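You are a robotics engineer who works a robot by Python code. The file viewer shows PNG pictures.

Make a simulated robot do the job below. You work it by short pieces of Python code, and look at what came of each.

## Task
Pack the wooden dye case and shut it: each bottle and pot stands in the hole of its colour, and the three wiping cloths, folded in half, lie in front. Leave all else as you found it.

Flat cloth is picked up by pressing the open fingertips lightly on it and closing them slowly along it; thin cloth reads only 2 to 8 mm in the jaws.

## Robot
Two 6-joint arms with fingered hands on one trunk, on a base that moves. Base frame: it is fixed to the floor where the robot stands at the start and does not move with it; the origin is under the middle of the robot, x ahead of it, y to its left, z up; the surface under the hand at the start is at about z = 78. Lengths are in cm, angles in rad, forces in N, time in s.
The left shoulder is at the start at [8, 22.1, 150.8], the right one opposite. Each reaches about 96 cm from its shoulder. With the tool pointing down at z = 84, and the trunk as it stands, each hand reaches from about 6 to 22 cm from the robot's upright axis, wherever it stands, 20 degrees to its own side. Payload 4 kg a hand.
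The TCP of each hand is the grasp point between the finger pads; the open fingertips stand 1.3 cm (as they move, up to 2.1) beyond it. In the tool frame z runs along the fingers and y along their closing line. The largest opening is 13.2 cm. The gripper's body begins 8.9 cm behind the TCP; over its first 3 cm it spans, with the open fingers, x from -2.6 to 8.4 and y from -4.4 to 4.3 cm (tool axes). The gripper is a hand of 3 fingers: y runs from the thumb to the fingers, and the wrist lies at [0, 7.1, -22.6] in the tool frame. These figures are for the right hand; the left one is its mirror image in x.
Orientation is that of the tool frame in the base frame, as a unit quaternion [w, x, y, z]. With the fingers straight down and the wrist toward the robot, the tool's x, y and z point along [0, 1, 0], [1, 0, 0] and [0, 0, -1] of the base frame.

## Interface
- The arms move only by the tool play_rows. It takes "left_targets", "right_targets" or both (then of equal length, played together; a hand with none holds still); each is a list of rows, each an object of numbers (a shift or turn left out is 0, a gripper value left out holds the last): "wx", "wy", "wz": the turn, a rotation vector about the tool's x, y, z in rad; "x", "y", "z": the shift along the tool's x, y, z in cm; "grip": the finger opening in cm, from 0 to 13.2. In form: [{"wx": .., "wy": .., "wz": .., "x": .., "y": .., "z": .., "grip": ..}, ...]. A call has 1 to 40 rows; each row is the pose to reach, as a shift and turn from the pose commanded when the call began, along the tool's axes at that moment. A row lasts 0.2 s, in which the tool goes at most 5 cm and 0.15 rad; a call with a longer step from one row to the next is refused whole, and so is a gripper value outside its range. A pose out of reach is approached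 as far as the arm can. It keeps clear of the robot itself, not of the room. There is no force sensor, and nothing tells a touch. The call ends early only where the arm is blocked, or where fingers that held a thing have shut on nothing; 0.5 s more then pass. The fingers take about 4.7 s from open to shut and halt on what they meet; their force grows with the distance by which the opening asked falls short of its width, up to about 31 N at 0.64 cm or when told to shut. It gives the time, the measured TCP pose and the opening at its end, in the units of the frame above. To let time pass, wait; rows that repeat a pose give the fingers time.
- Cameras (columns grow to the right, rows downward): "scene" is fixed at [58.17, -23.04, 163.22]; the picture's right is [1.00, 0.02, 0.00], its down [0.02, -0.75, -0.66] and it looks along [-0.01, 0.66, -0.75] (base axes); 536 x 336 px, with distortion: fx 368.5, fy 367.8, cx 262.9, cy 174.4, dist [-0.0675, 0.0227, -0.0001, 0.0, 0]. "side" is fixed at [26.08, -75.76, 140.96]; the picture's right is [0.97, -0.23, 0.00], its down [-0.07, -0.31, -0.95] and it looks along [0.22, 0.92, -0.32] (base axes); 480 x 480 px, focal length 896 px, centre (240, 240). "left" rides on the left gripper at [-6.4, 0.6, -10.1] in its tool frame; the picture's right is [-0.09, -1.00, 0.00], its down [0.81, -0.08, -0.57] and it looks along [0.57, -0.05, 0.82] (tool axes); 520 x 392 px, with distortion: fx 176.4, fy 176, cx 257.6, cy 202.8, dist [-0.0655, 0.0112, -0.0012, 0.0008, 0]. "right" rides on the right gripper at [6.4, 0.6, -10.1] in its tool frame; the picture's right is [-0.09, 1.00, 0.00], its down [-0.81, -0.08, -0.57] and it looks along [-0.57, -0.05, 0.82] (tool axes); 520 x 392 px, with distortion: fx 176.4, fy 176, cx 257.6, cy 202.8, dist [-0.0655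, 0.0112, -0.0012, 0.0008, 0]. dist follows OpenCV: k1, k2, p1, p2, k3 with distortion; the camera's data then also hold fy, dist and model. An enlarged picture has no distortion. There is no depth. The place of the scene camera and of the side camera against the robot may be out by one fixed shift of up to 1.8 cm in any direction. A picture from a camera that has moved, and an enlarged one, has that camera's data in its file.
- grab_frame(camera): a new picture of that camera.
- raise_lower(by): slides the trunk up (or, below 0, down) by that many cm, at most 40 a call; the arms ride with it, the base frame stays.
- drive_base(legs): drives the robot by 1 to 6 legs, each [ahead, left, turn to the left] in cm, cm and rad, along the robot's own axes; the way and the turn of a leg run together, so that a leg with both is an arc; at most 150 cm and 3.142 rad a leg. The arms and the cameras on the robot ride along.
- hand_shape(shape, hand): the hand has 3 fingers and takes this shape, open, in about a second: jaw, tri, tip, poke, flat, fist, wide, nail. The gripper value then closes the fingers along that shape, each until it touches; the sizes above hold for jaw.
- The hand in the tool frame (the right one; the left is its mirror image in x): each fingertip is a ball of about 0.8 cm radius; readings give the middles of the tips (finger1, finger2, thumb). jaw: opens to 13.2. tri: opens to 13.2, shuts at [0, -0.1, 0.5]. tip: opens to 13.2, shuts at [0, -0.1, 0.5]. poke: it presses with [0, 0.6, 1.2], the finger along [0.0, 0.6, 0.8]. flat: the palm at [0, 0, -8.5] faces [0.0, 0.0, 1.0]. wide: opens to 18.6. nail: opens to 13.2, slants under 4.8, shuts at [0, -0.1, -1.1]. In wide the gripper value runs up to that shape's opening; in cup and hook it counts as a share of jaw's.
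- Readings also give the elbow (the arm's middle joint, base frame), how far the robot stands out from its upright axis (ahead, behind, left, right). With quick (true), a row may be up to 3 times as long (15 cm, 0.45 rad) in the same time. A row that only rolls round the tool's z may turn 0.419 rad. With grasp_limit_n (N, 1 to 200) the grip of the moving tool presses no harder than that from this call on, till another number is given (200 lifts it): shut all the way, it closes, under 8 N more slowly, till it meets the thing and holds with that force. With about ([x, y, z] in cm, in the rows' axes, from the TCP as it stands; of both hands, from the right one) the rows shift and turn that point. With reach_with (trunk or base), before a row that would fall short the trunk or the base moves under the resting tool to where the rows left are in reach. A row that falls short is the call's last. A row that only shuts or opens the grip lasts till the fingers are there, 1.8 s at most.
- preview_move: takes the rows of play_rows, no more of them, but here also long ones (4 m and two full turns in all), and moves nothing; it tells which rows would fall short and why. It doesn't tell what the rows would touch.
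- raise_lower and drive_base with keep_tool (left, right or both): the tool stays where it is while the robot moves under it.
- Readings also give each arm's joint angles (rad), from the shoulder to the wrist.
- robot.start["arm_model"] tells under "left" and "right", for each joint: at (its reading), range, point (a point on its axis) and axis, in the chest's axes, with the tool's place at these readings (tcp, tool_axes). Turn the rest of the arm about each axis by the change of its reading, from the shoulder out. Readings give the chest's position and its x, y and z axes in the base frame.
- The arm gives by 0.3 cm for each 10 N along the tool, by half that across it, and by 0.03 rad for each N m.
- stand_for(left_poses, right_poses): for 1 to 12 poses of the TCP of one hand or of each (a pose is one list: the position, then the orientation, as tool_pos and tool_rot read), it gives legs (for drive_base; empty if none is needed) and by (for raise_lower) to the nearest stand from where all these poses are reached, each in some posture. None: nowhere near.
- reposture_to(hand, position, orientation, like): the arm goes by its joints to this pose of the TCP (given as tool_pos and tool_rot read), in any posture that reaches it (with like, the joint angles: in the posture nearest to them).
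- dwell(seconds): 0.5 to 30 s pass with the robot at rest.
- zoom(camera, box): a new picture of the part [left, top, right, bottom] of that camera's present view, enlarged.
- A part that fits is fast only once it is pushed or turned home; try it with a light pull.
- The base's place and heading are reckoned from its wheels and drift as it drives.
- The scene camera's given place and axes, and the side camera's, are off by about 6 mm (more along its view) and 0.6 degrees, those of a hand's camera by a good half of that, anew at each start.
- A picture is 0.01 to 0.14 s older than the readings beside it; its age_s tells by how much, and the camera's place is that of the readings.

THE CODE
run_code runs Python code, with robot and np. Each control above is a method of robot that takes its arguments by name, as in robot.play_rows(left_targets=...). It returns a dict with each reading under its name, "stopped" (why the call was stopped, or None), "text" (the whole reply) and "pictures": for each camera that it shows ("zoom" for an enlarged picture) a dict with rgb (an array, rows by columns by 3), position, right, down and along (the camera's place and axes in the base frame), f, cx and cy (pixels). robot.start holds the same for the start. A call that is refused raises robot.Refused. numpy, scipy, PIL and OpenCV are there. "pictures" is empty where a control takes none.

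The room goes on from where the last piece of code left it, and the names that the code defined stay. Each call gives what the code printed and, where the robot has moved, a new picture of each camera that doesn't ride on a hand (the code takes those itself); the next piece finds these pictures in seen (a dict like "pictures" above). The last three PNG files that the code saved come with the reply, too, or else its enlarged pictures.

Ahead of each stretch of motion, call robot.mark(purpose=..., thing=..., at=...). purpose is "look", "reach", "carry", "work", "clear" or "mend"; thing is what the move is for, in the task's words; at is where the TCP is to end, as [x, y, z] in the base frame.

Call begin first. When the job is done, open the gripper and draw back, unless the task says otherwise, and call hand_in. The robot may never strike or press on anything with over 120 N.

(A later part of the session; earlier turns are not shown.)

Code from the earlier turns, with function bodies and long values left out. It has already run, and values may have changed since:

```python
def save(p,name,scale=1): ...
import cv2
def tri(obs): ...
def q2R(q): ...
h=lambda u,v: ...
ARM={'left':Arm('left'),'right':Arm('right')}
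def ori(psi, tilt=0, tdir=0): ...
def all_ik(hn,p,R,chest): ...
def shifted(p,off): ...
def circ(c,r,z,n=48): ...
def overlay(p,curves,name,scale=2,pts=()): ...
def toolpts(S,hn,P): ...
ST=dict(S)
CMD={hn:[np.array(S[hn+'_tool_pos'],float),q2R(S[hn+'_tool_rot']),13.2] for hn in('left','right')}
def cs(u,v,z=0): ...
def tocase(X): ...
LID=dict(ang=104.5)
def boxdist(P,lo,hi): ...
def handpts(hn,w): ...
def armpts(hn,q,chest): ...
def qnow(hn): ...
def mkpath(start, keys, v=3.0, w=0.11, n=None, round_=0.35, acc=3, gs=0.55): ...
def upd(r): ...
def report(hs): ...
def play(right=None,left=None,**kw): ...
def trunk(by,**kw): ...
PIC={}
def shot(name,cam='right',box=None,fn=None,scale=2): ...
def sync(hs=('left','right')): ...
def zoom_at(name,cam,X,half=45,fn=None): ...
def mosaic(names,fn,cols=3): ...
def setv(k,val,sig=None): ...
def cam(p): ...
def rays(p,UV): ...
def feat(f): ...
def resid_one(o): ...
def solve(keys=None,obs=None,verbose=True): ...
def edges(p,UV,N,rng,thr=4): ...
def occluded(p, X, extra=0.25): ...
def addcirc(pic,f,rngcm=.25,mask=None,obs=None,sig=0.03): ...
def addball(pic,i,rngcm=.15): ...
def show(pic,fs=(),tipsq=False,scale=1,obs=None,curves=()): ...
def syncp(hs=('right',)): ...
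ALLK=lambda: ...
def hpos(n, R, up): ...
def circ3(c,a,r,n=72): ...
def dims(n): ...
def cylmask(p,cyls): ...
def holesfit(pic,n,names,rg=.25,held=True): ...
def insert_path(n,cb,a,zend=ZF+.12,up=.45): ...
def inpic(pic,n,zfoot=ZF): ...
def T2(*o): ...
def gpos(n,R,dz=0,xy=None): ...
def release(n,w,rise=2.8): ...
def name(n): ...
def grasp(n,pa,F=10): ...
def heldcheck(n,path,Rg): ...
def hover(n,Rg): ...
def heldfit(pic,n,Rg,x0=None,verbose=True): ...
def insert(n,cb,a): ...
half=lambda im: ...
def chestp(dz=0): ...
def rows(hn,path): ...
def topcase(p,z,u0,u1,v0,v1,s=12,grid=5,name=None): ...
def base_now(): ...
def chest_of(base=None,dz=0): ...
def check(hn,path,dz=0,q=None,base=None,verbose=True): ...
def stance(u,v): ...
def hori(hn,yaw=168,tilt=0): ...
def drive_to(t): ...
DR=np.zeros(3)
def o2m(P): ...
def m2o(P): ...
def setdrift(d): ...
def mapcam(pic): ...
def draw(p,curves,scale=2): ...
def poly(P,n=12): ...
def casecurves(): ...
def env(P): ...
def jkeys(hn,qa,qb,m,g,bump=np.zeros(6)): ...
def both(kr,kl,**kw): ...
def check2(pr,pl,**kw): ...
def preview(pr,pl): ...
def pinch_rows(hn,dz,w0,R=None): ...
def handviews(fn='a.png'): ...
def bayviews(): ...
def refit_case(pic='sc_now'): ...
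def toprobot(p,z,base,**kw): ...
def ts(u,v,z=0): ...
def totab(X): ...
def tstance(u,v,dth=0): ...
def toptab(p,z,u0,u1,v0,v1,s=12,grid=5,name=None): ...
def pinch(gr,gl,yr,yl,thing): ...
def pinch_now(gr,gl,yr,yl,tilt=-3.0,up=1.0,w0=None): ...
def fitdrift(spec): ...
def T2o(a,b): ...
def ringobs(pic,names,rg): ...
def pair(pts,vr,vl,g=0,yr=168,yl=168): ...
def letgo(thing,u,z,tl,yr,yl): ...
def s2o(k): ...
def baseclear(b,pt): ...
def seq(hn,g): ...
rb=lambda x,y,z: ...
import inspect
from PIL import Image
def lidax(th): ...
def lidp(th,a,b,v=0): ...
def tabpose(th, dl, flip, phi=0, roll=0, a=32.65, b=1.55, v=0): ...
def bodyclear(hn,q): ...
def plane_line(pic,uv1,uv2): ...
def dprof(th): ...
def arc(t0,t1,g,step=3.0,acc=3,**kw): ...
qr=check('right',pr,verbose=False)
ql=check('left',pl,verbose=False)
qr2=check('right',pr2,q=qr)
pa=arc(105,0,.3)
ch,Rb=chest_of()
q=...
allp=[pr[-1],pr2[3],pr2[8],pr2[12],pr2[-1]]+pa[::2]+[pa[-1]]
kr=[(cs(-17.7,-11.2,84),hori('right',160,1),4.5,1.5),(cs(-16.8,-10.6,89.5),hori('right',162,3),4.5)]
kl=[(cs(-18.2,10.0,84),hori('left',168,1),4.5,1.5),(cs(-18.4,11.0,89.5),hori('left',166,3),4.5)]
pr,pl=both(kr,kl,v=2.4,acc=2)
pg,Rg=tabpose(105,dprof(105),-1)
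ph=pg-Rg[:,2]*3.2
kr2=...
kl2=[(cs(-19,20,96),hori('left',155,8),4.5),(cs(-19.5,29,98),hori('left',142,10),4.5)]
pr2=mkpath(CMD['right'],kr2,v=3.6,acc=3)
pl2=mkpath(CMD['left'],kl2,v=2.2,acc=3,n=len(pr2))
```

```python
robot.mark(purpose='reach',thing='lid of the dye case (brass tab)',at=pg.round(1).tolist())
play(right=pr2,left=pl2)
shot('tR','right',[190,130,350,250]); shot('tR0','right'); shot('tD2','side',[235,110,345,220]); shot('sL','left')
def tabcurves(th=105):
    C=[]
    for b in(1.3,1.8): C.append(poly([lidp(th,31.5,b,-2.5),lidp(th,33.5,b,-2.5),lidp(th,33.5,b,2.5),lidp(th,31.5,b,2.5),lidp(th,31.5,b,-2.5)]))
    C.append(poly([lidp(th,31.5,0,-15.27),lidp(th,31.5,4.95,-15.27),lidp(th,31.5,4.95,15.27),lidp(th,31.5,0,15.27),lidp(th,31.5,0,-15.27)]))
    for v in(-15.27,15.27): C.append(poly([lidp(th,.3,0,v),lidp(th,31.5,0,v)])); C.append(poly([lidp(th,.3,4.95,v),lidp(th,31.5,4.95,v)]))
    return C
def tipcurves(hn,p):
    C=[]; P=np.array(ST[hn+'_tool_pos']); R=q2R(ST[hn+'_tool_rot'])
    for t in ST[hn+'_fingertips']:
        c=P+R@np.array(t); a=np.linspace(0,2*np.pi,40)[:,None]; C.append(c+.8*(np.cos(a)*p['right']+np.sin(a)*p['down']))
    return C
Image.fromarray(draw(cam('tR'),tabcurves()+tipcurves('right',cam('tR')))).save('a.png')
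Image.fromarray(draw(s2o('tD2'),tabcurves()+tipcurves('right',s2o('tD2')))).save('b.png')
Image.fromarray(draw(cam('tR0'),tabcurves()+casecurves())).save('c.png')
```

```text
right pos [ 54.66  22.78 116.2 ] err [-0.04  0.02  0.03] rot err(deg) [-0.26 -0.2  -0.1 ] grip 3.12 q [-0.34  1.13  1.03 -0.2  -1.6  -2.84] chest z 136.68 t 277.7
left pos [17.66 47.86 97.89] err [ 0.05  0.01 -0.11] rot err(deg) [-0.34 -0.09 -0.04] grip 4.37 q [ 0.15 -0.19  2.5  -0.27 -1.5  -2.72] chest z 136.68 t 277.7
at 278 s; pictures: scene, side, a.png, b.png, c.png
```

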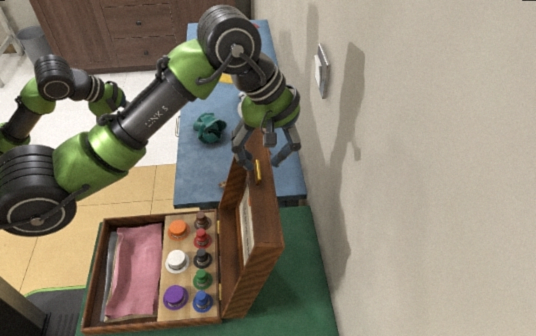

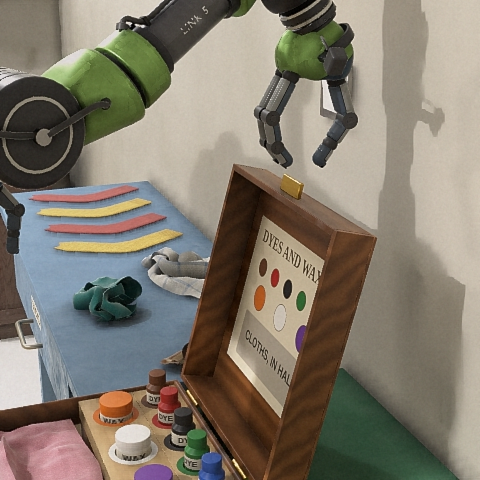

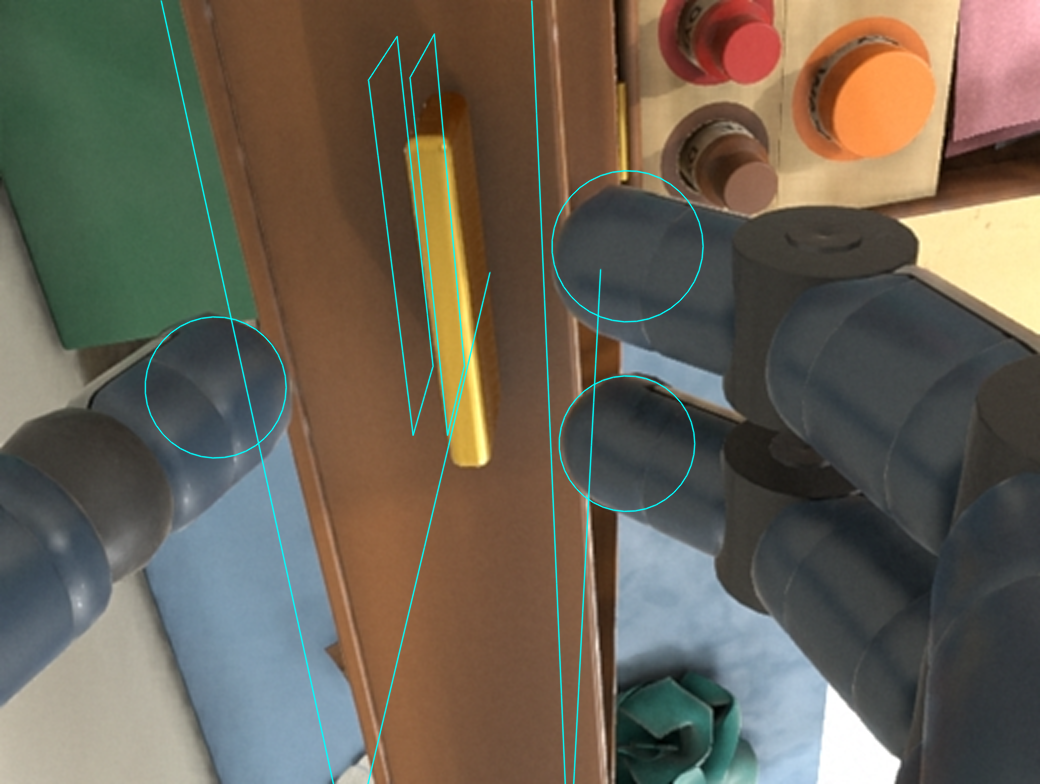

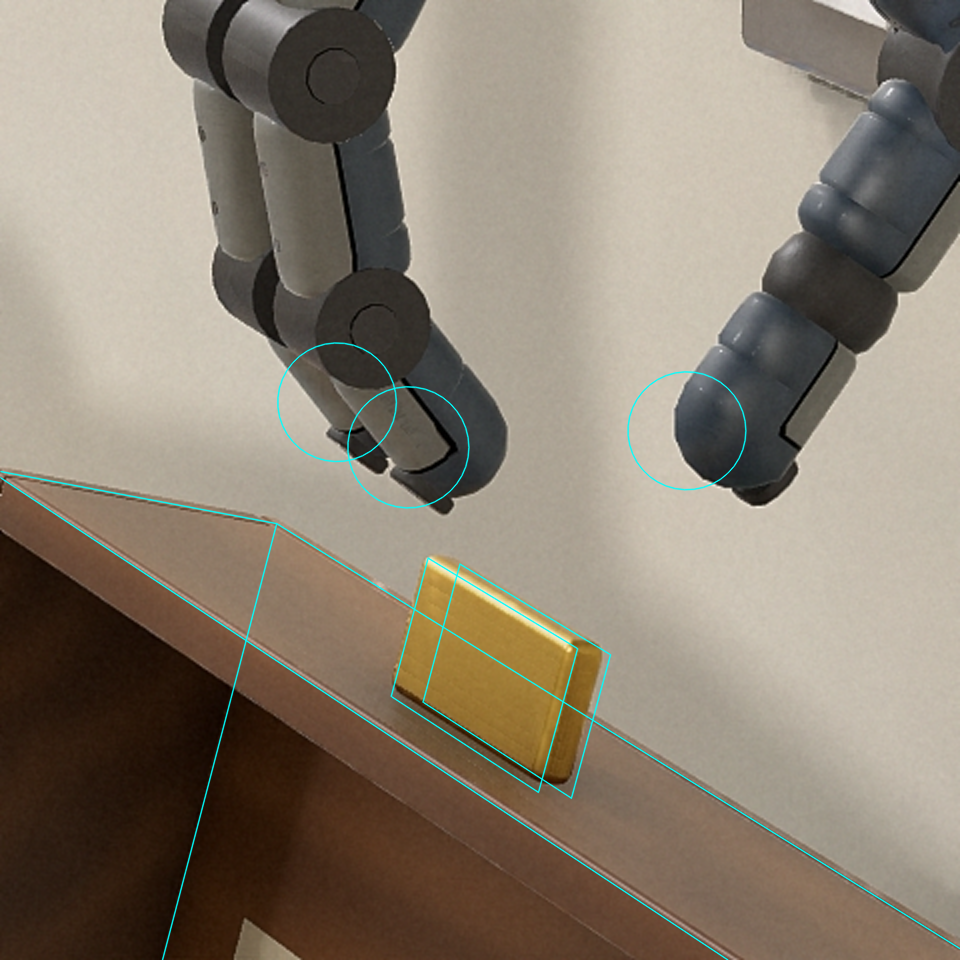

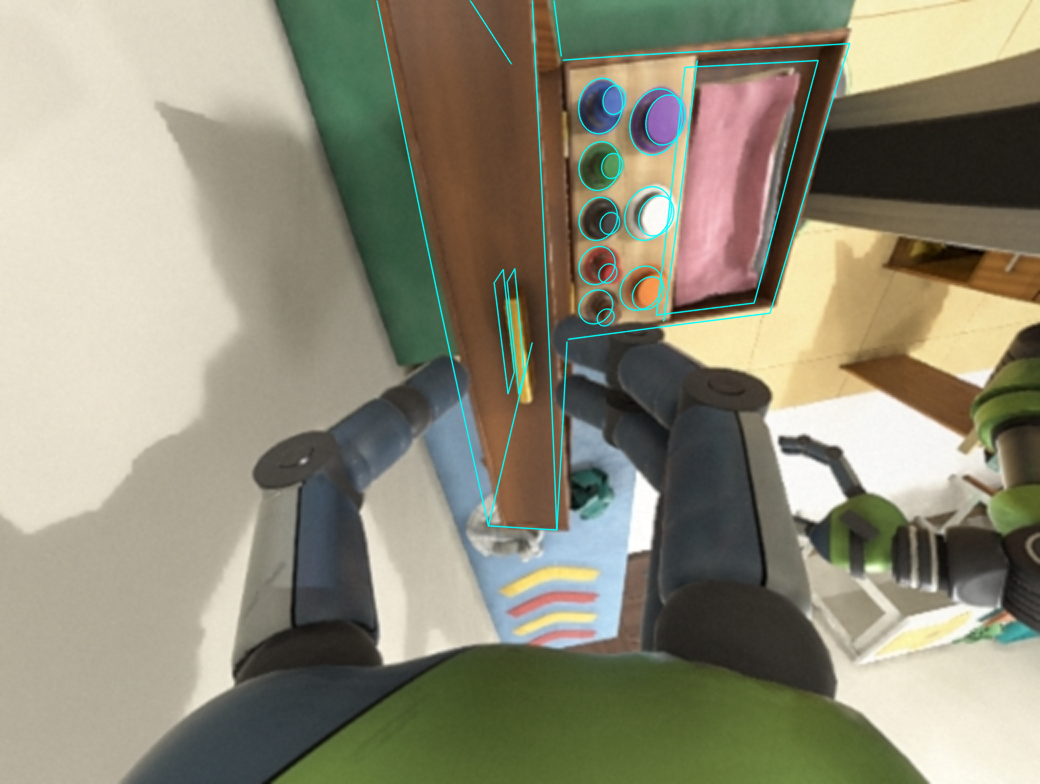

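```python
shot('dR','right',[270,20,430,175],'a.png')
shot('dR2','right',[215,215,315,285],'b.png')
shot('tS2','scene',[225,125,305,195],'c.png')
DR_old=DR.copy()
fitdrift({'dR':['purple','blue','green','orange','brown','red','black','white']})
D1=DR.copy()
print('tab in tool-cam/side',[ (tocase(tri([(cam('tR'),h(*a)),(s2o('tD2'),h(*b))])[0]),tri([(cam('tR'),h(*a)),(s2o('tD2'),h(*b))])[1]) for a,b in[((425,143),(587,642)),((471,465),(440,556))]])
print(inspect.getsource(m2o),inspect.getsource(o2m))
```

```text
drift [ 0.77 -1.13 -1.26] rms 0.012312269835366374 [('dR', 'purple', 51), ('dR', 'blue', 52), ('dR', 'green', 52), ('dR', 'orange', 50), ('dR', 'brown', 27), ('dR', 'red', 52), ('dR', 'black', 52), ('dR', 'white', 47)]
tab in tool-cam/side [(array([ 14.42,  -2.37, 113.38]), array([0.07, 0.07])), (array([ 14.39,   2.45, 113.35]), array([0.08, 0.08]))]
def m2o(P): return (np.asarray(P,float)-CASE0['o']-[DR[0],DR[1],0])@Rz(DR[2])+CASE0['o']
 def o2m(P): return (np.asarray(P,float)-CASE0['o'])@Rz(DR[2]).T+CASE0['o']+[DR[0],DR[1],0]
at 278 s; pictures: a.png, b.png, c.png
```

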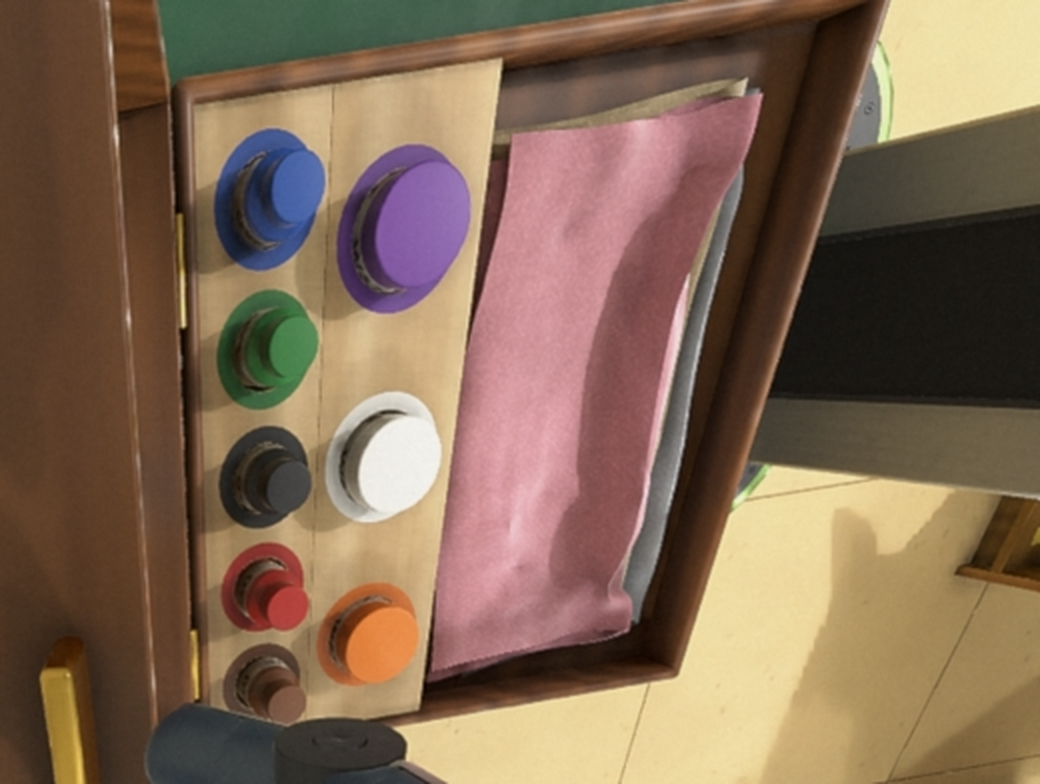

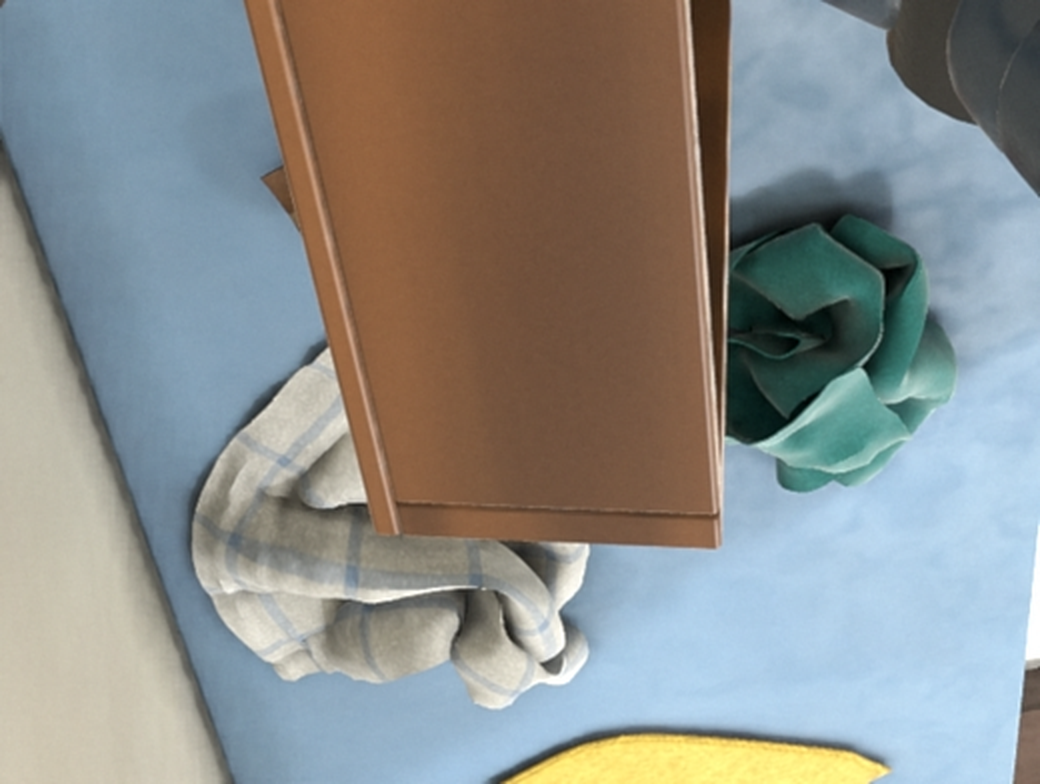

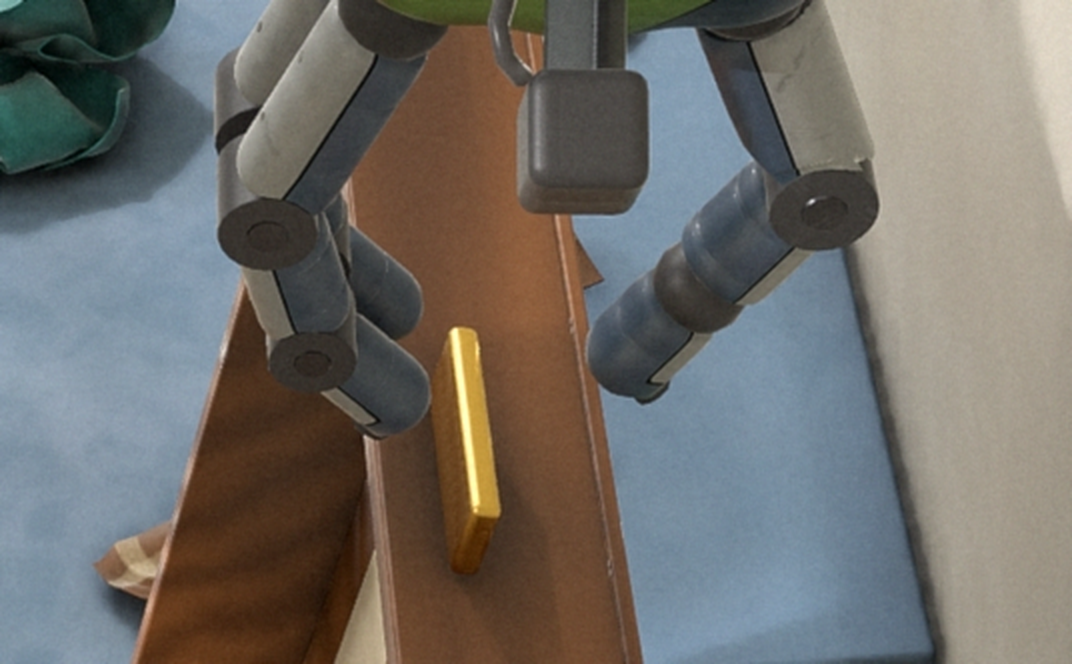

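```python
AT=32.78
pg,Rg=tabpose(105,dprof(105),-1,a=AT)
Image.fromarray(draw(s2o('tD2'),tabcurves()+tipcurves('right',s2o('tD2')))).save('c.png')
print(tocase(CMD['right'][0]),tocase(pg))
pr=mkpath(CMD['right'],[(pg-Rg[:,2]*1.7,Rg,2.4),(pg,Rg,1.6,.8)],v=1.0,acc=2,round_=.2); check('right',pr)
play(right=pr)
shot('tR','right',[190,130,350,250]); shot('tD2','side',[250,140,330,220])
Image.fromarray(draw(cam('tR'),tabcurves()+tipcurves('right',cam('tR')))).save('a.png')
Image.fromarray(draw(s2o('tD2'),tipcurves('right',s2o('tD2')))).save('b.png')
print(ST['right_fingertips'])
```

```text
[ 15.12  -0.73 116.17] [ 14.26  -0.   113.12]
right 6 rows; ikerr 0.01 margin 0.15 (2, 5) dq 0.02 q [-0.35  1.06  1.05 -0.18 -1.57 -2.85] {'hand-lid': (0.2, 5, 6)}
right pos [ 53.73  23.37 113.11] err [-0.01  0.02 -0.01] rot err(deg) [-0.05 -0.09 -0.16] grip 1.42 q [-0.35  1.06  1.07 -0.19 -1.58 -2.85] chest z 136.68 t 279.4
[[1.16, 1.06, 0.45], [-1.15, 1.15, 0.31], [-0.05, -1.14, 0.23]]
at 279 s; pictures: scene, side, c.png, a.png, b.png
```

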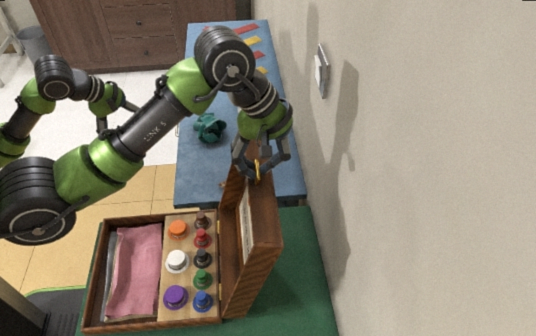

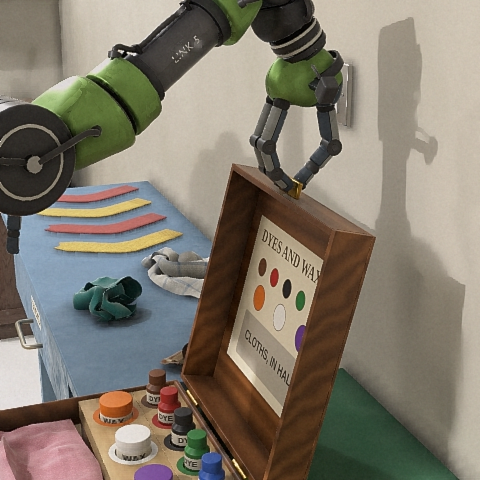

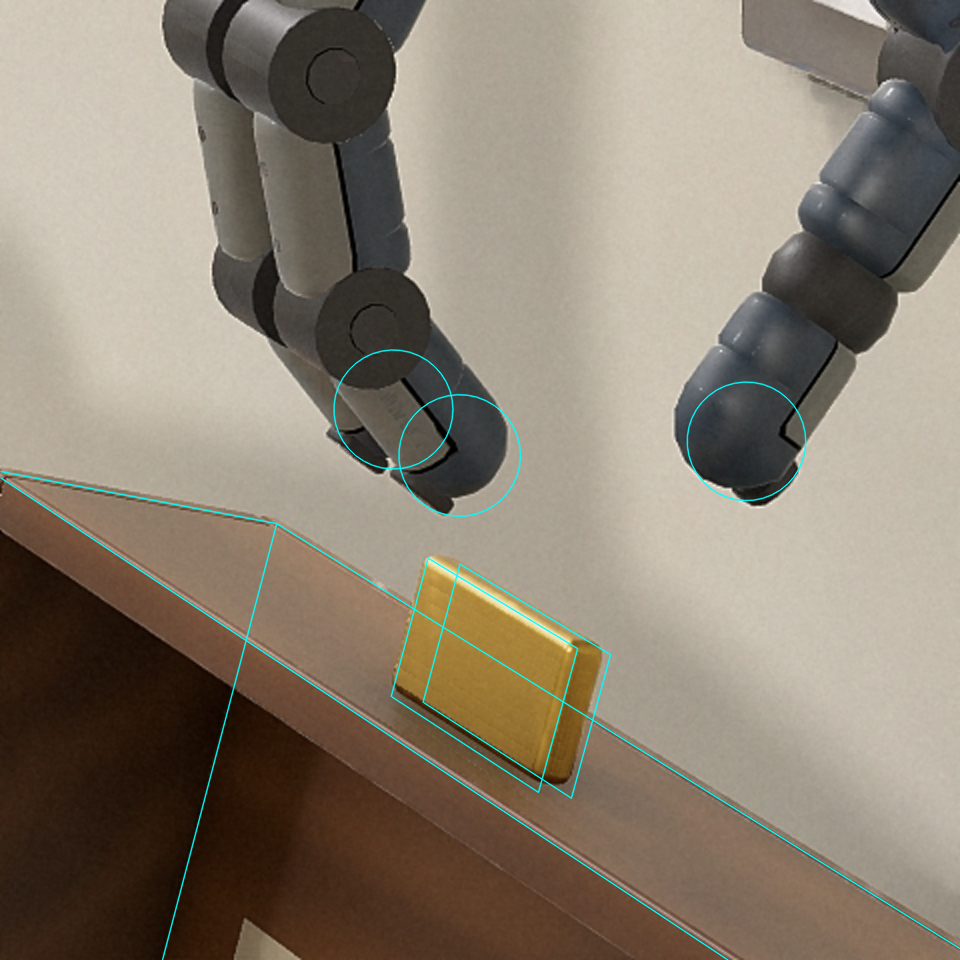

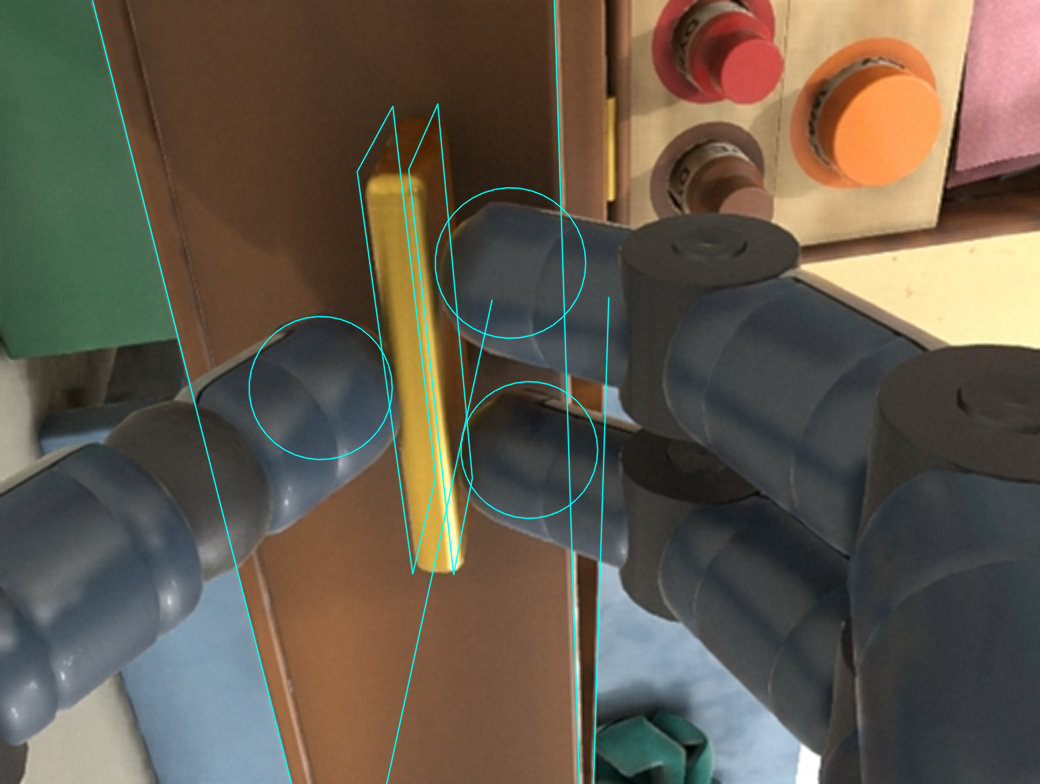

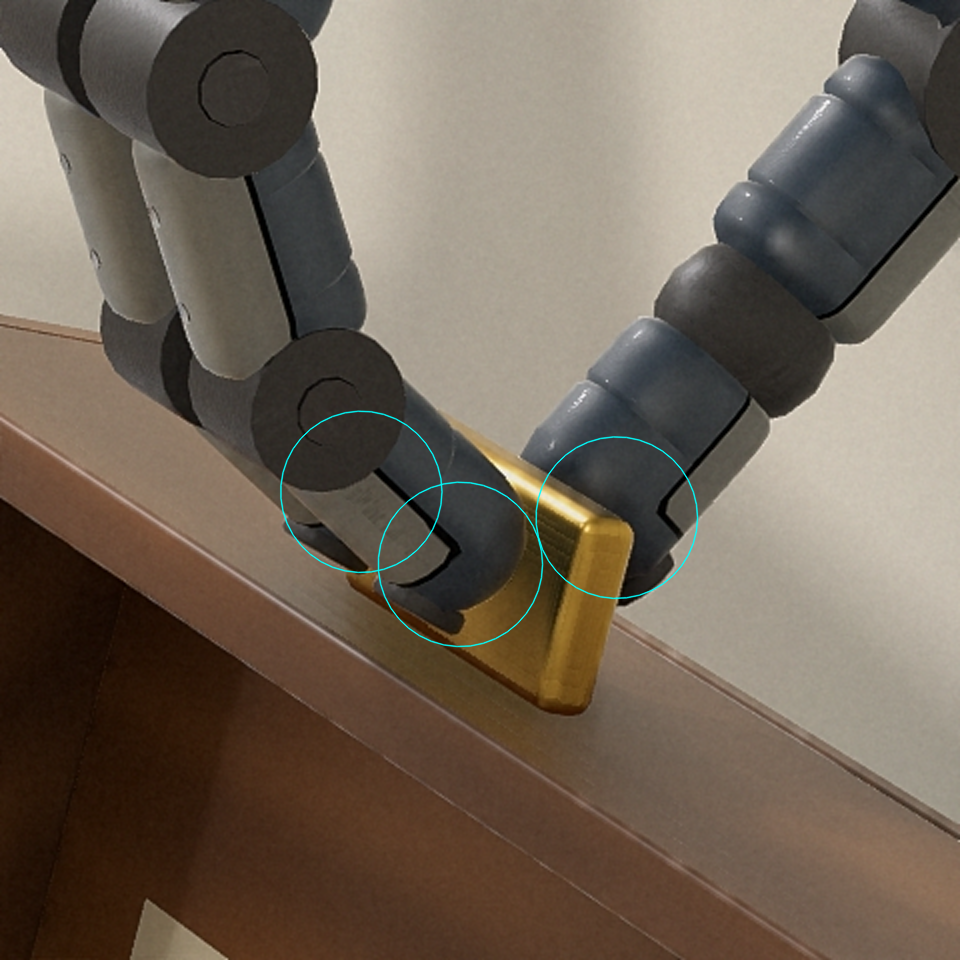

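```python
AT=32.43
pg,Rg=tabpose(105,dprof(105),-1,a=AT,b=1.52)
play(right=[(pg,Rg,1.6),(pg,Rg,0)],grasp_limit_n=12)
shot('tR','right',[190,130,350,250]); shot('tD2','side',[250,140,330,220])
Image.fromarray(draw(cam('tR'),tabcurves())).save('a.png'); save(PIC['tD2'],'b.png',2)
print(ST['right_fingertips'])
```

```text
right pos [ 53.59  23.36 112.79] err [-0.04  0.03  0.  ] rot err(deg) [-0.14 -0.02 -0.16] grip 0.31 q [-0.35  1.05  1.08 -0.19 -1.58 -2.85] chest z 136.68 t 281.2
[[1.18, 0.74, 0.54], [-1.21, 0.72, 0.47], [-0.03, -1.07, 0.39]]
at 281 s; pictures: scene, side, a.png, b.png
```

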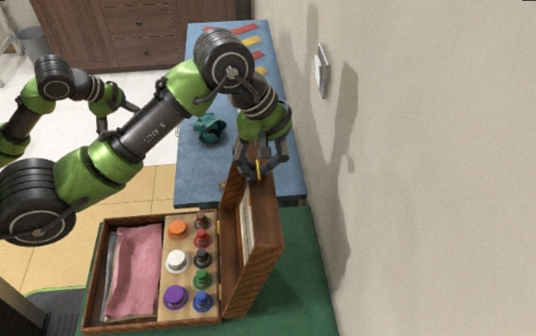

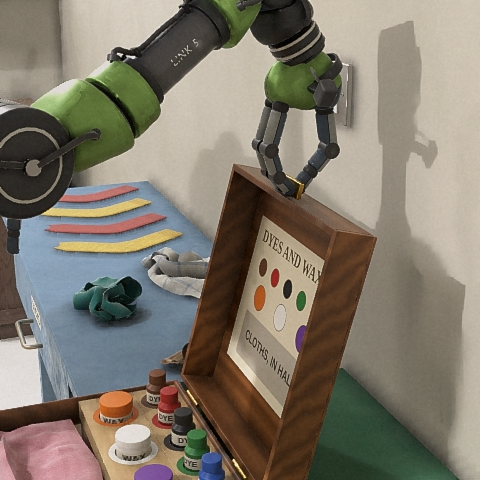

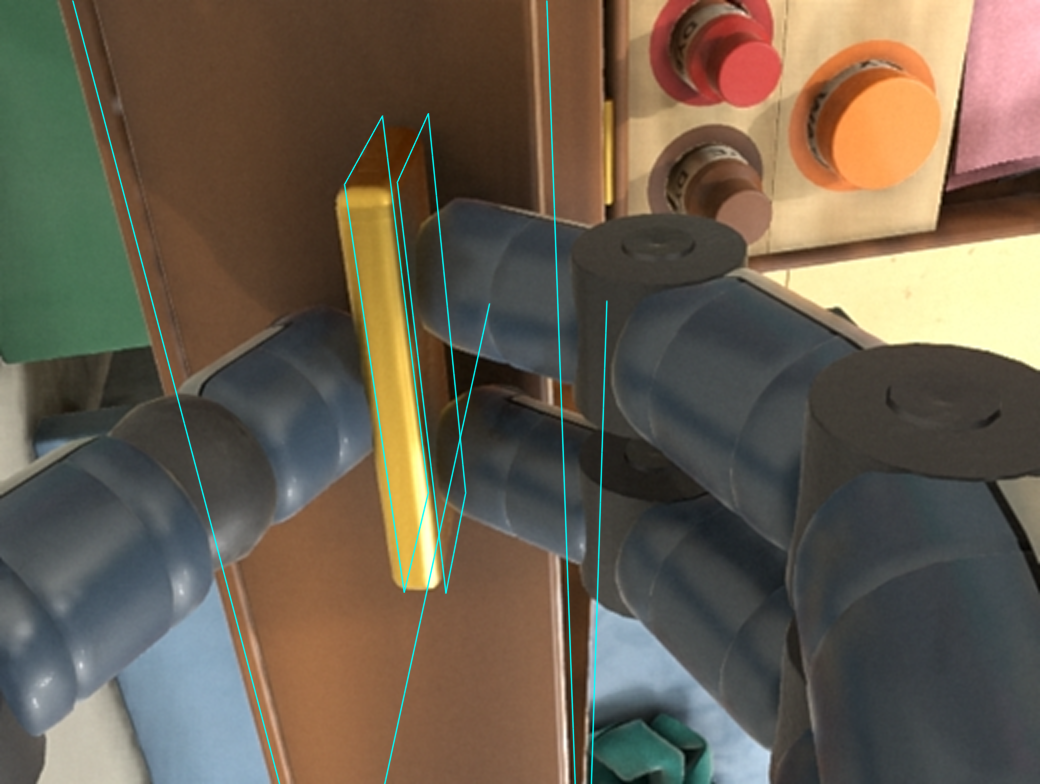

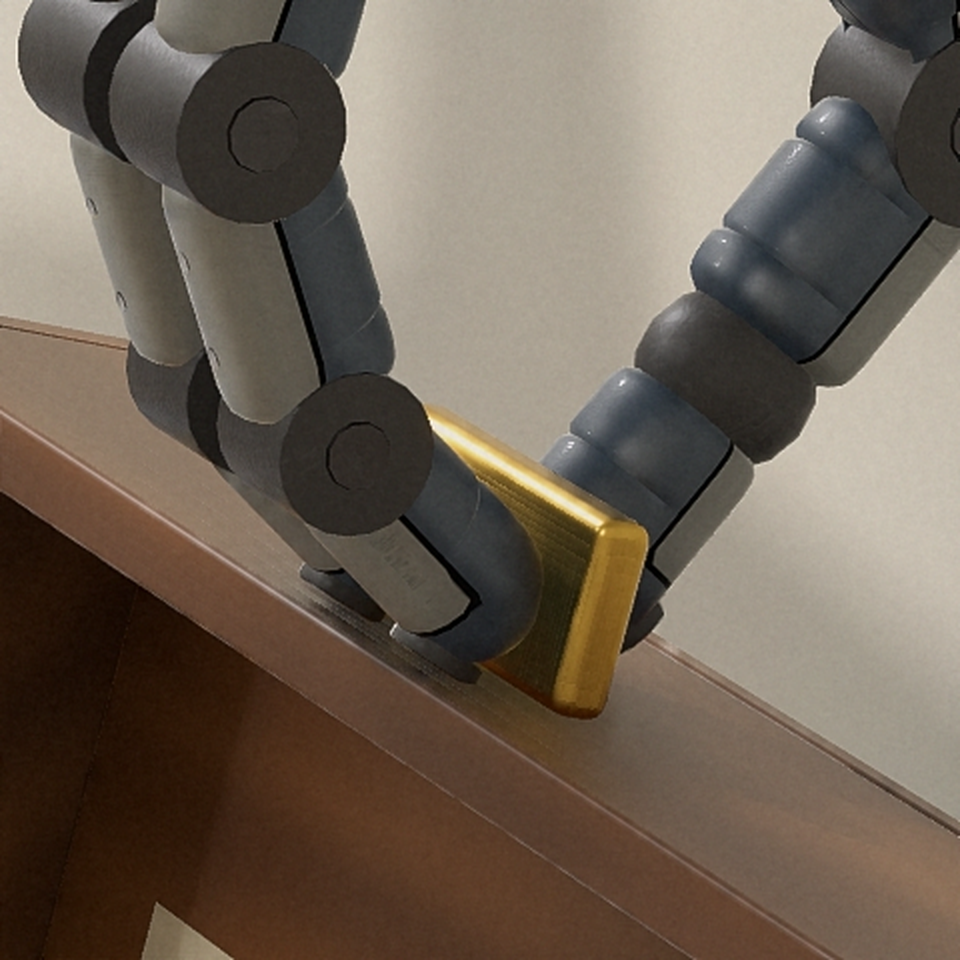

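```python
def arc(t0,t1,g,step=3.0,acc=3):
    N=int(np.ceil(abs(t1-t0)/step+acc)); a=min(acc,N/2.)/N; s=np.arange(1,N+1)/N
    f=np.where(s<a,s*s/(2*a),np.where(s>1-a,1-a-(1-s)**2/(2*a),s-a/2))/(1-a)
    return [(*tabpose(th,dprof(th),-1,a=AT+.1*(1-th/105),b=1.52),g) for th in t0+(t1-t0)*f]
shot('ref0','scene',[70,200,240,336])
robot.mark(purpose='work',thing='lid of the dye case (shut it)',at=tabpose(0,-10,-1,a=AT+.1)[0].round(1).tolist())
play(right=arc(105,75,0))
def lidviews(th):
    shot('tR','right',[190,130,350,250]); shot('ref1','scene',[70,200,240,336]); shot('sd','side')
    Image.fromarray(draw(cam('tR'),tabcurves(th))).save('a.png')
    Image.fromarray(draw(s2o('ref1'),casecurves()+tabcurves(th))).save('b.png')
    Image.fromarray(draw(s2o('sd'),tabcurves(th))).save('c.png')
    print(ST['right_fingertips'])
lidviews(75)
```

```text
right pos [ 36.79  20.86 113.53] err [-0.01  0.02 -0.05] rot err(deg) [-0.41  0.13 -0.14] grip 0.31 q [-0.56  0.49  2.12 -0.47 -1.67 -2.87] chest z 136.69 t 284.2
[[1.18, 0.74, 0.54], [-1.21, 0.72, 0.47], [-0.06, -1.04, 0.25]]
at 284 s; pictures: scene, side, a.png, b.png, c.png
```

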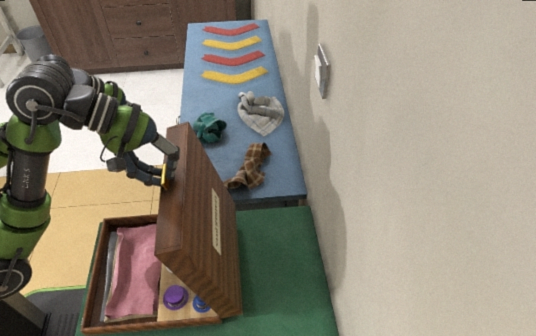

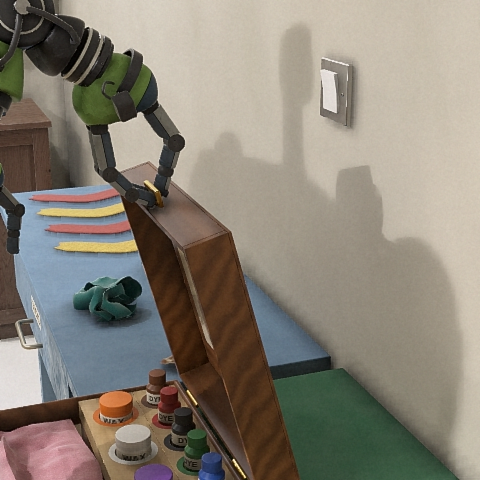

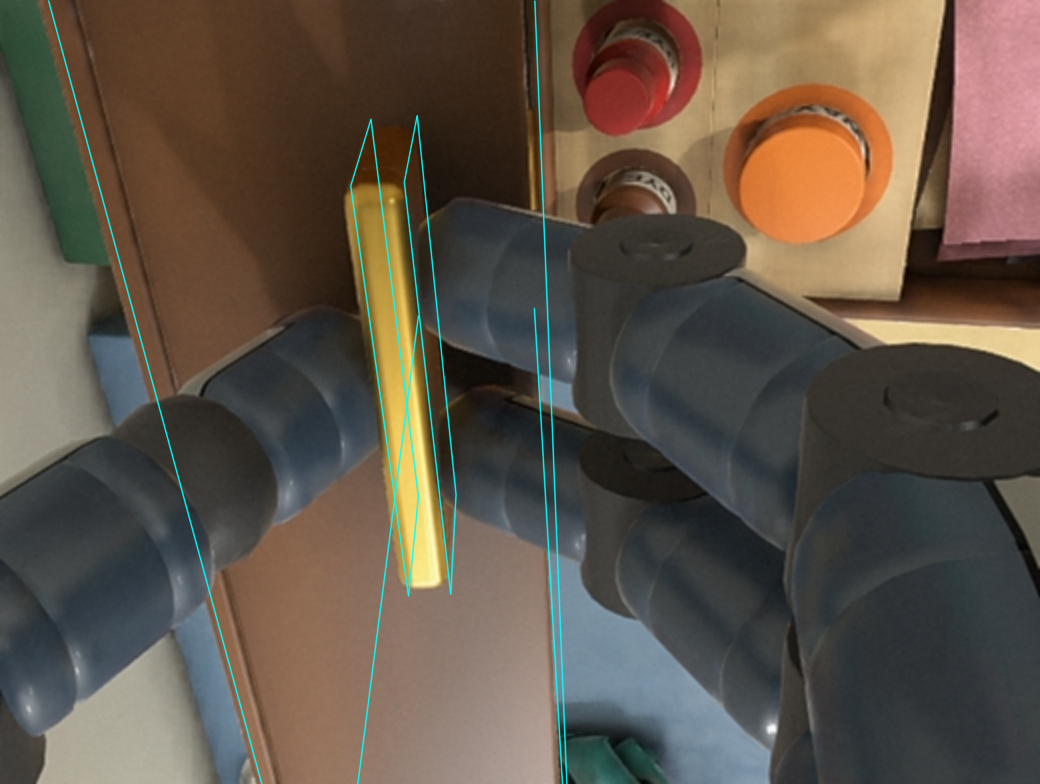

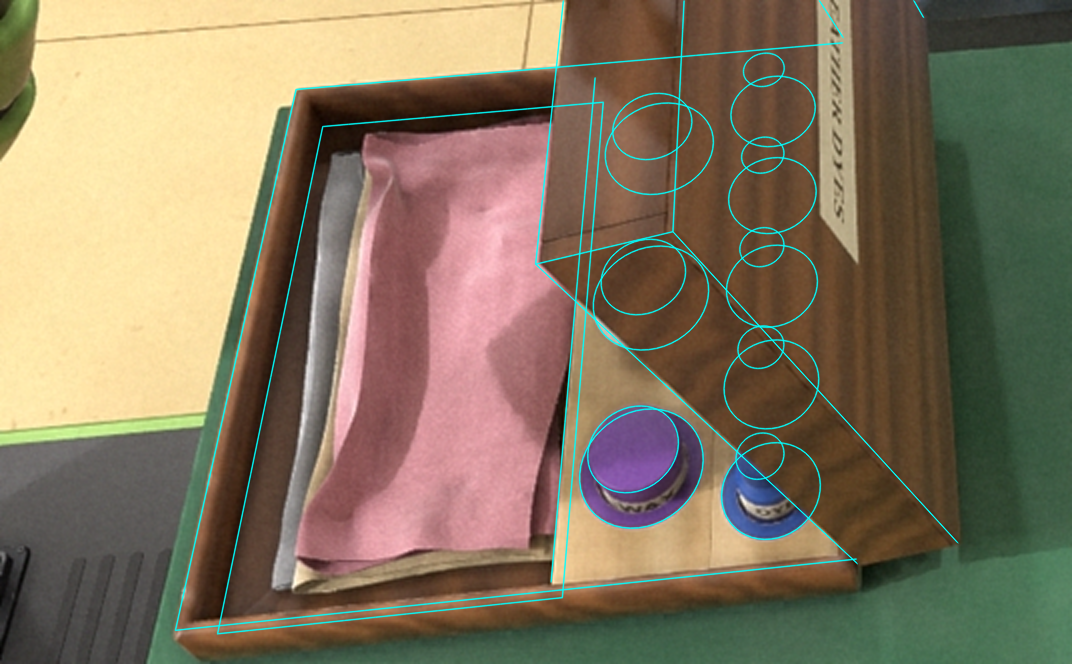

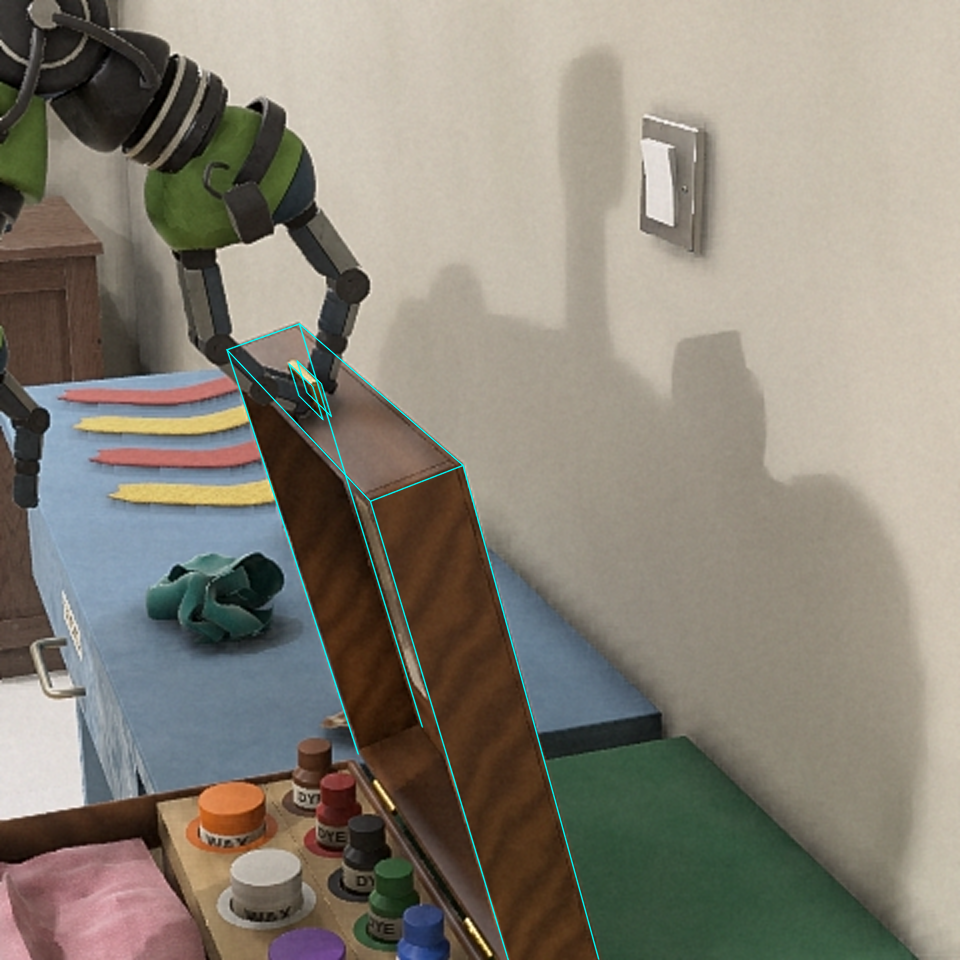

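```python
pa=arc(75,0.3,0,acc=4)
LID['ang']=0; check('right',pa[-8:],q=[-1.5,-.35,1.8,-1.9,-1.6,-1.45]); 
print(robot.preview_move(right_targets=rows('right',pa))['text'][:200])
play(right=pa)
lidviews(0)
shot('sL','left',None,'c.png')
```

```text
right 8 rows; ikerr 0.00 margin 0.19 (7, 4) dq 0.10 q [-1.59 -0.28  1.36 -2.03 -1.82 -1.15] {'hand-lid': (-1.0, 5, 6), 'hand-case': (0.6, 7, 0), 'hand-table': (2.0, 7, 2)}
every row is in reach
right fingertips at the last pose, as now bent (base frame): [[11.7, 15.9, 82.3], [11.4, 18.3, 82.3], [11.7, 17.1, 84.1]]
right pos [11.2  17.   83.16] err [ 0.04 -0.02  0.02] rot err(deg) [-0.06  0.05  0.6 ] grip 0.31 q [-1.58 -0.28  1.36 -2.04 -1.8  -1.14] chest z 136.69 t 290.5
[[1.18, 0.74, 0.54], [-1.21, 0.72, 0.47], [0.03, -1.04, 0.46]]
at 290 s; pictures: scene, side, a.png, b.png, c.png
```

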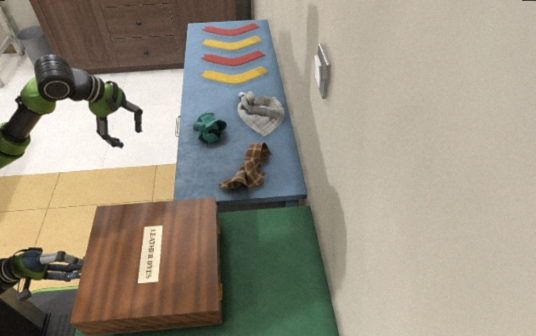

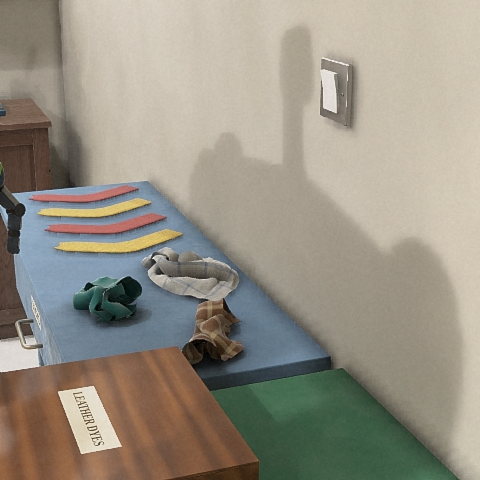

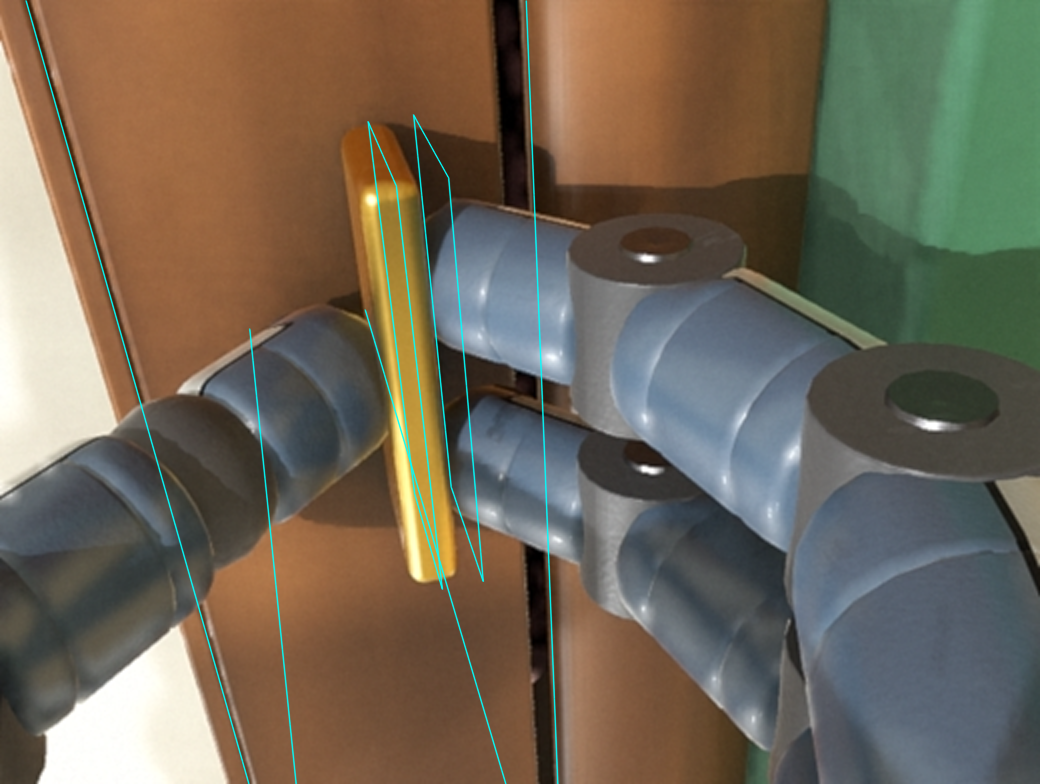

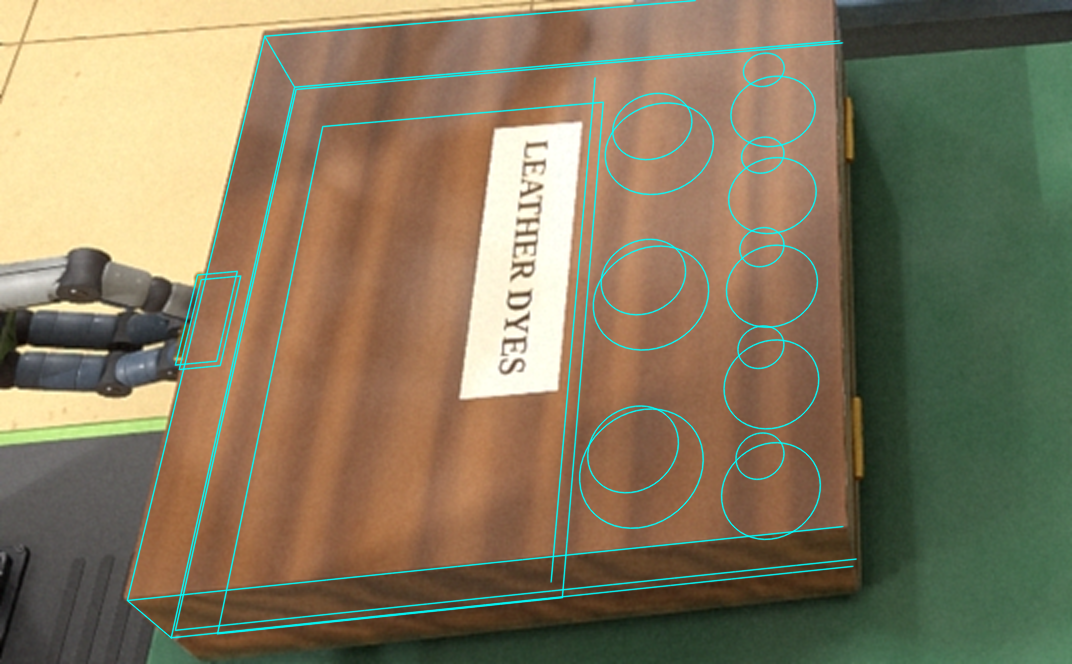

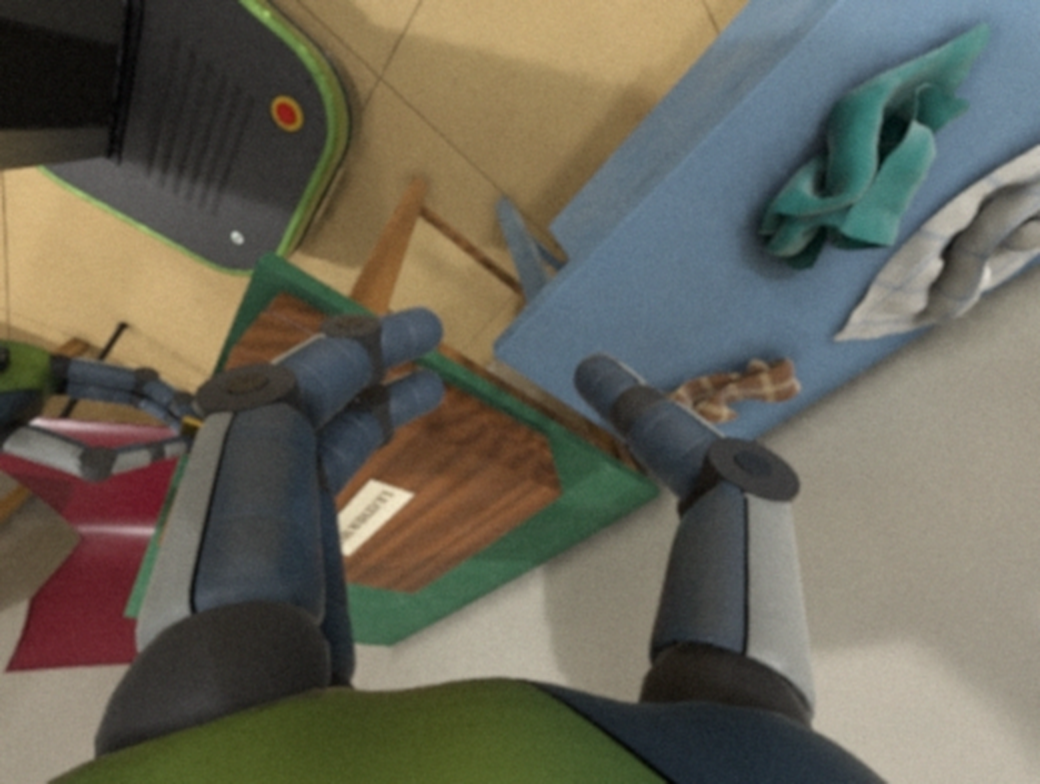

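```python
pa=[(*tabpose(th,dprof(0),-1,a=AT+.1,b=1.52),0) for th in(0,-.35,-.6)]
play(right=pa)
shot('tR','right',[190,130,350,250],'a.png'); shot('tR0','right',None,'b.png'); print(ST['right_fingertips'])
```

```text
right pos [11.17 16.99 82.74] err [ 0.04 -0.03  0.12] rot err(deg) [-0.08 -0.09  0.3 ] grip 0.29 q [-1.58 -0.26  1.32 -2.05 -1.83 -1.12] chest z 136.69 t 291.3
[[1.22, 0.63, 0.45], [-1.21, 0.72, 0.47], [0.09, -1.2, 0.39]]
at 291 s; pictures: scene, side, a.png, b.png
```

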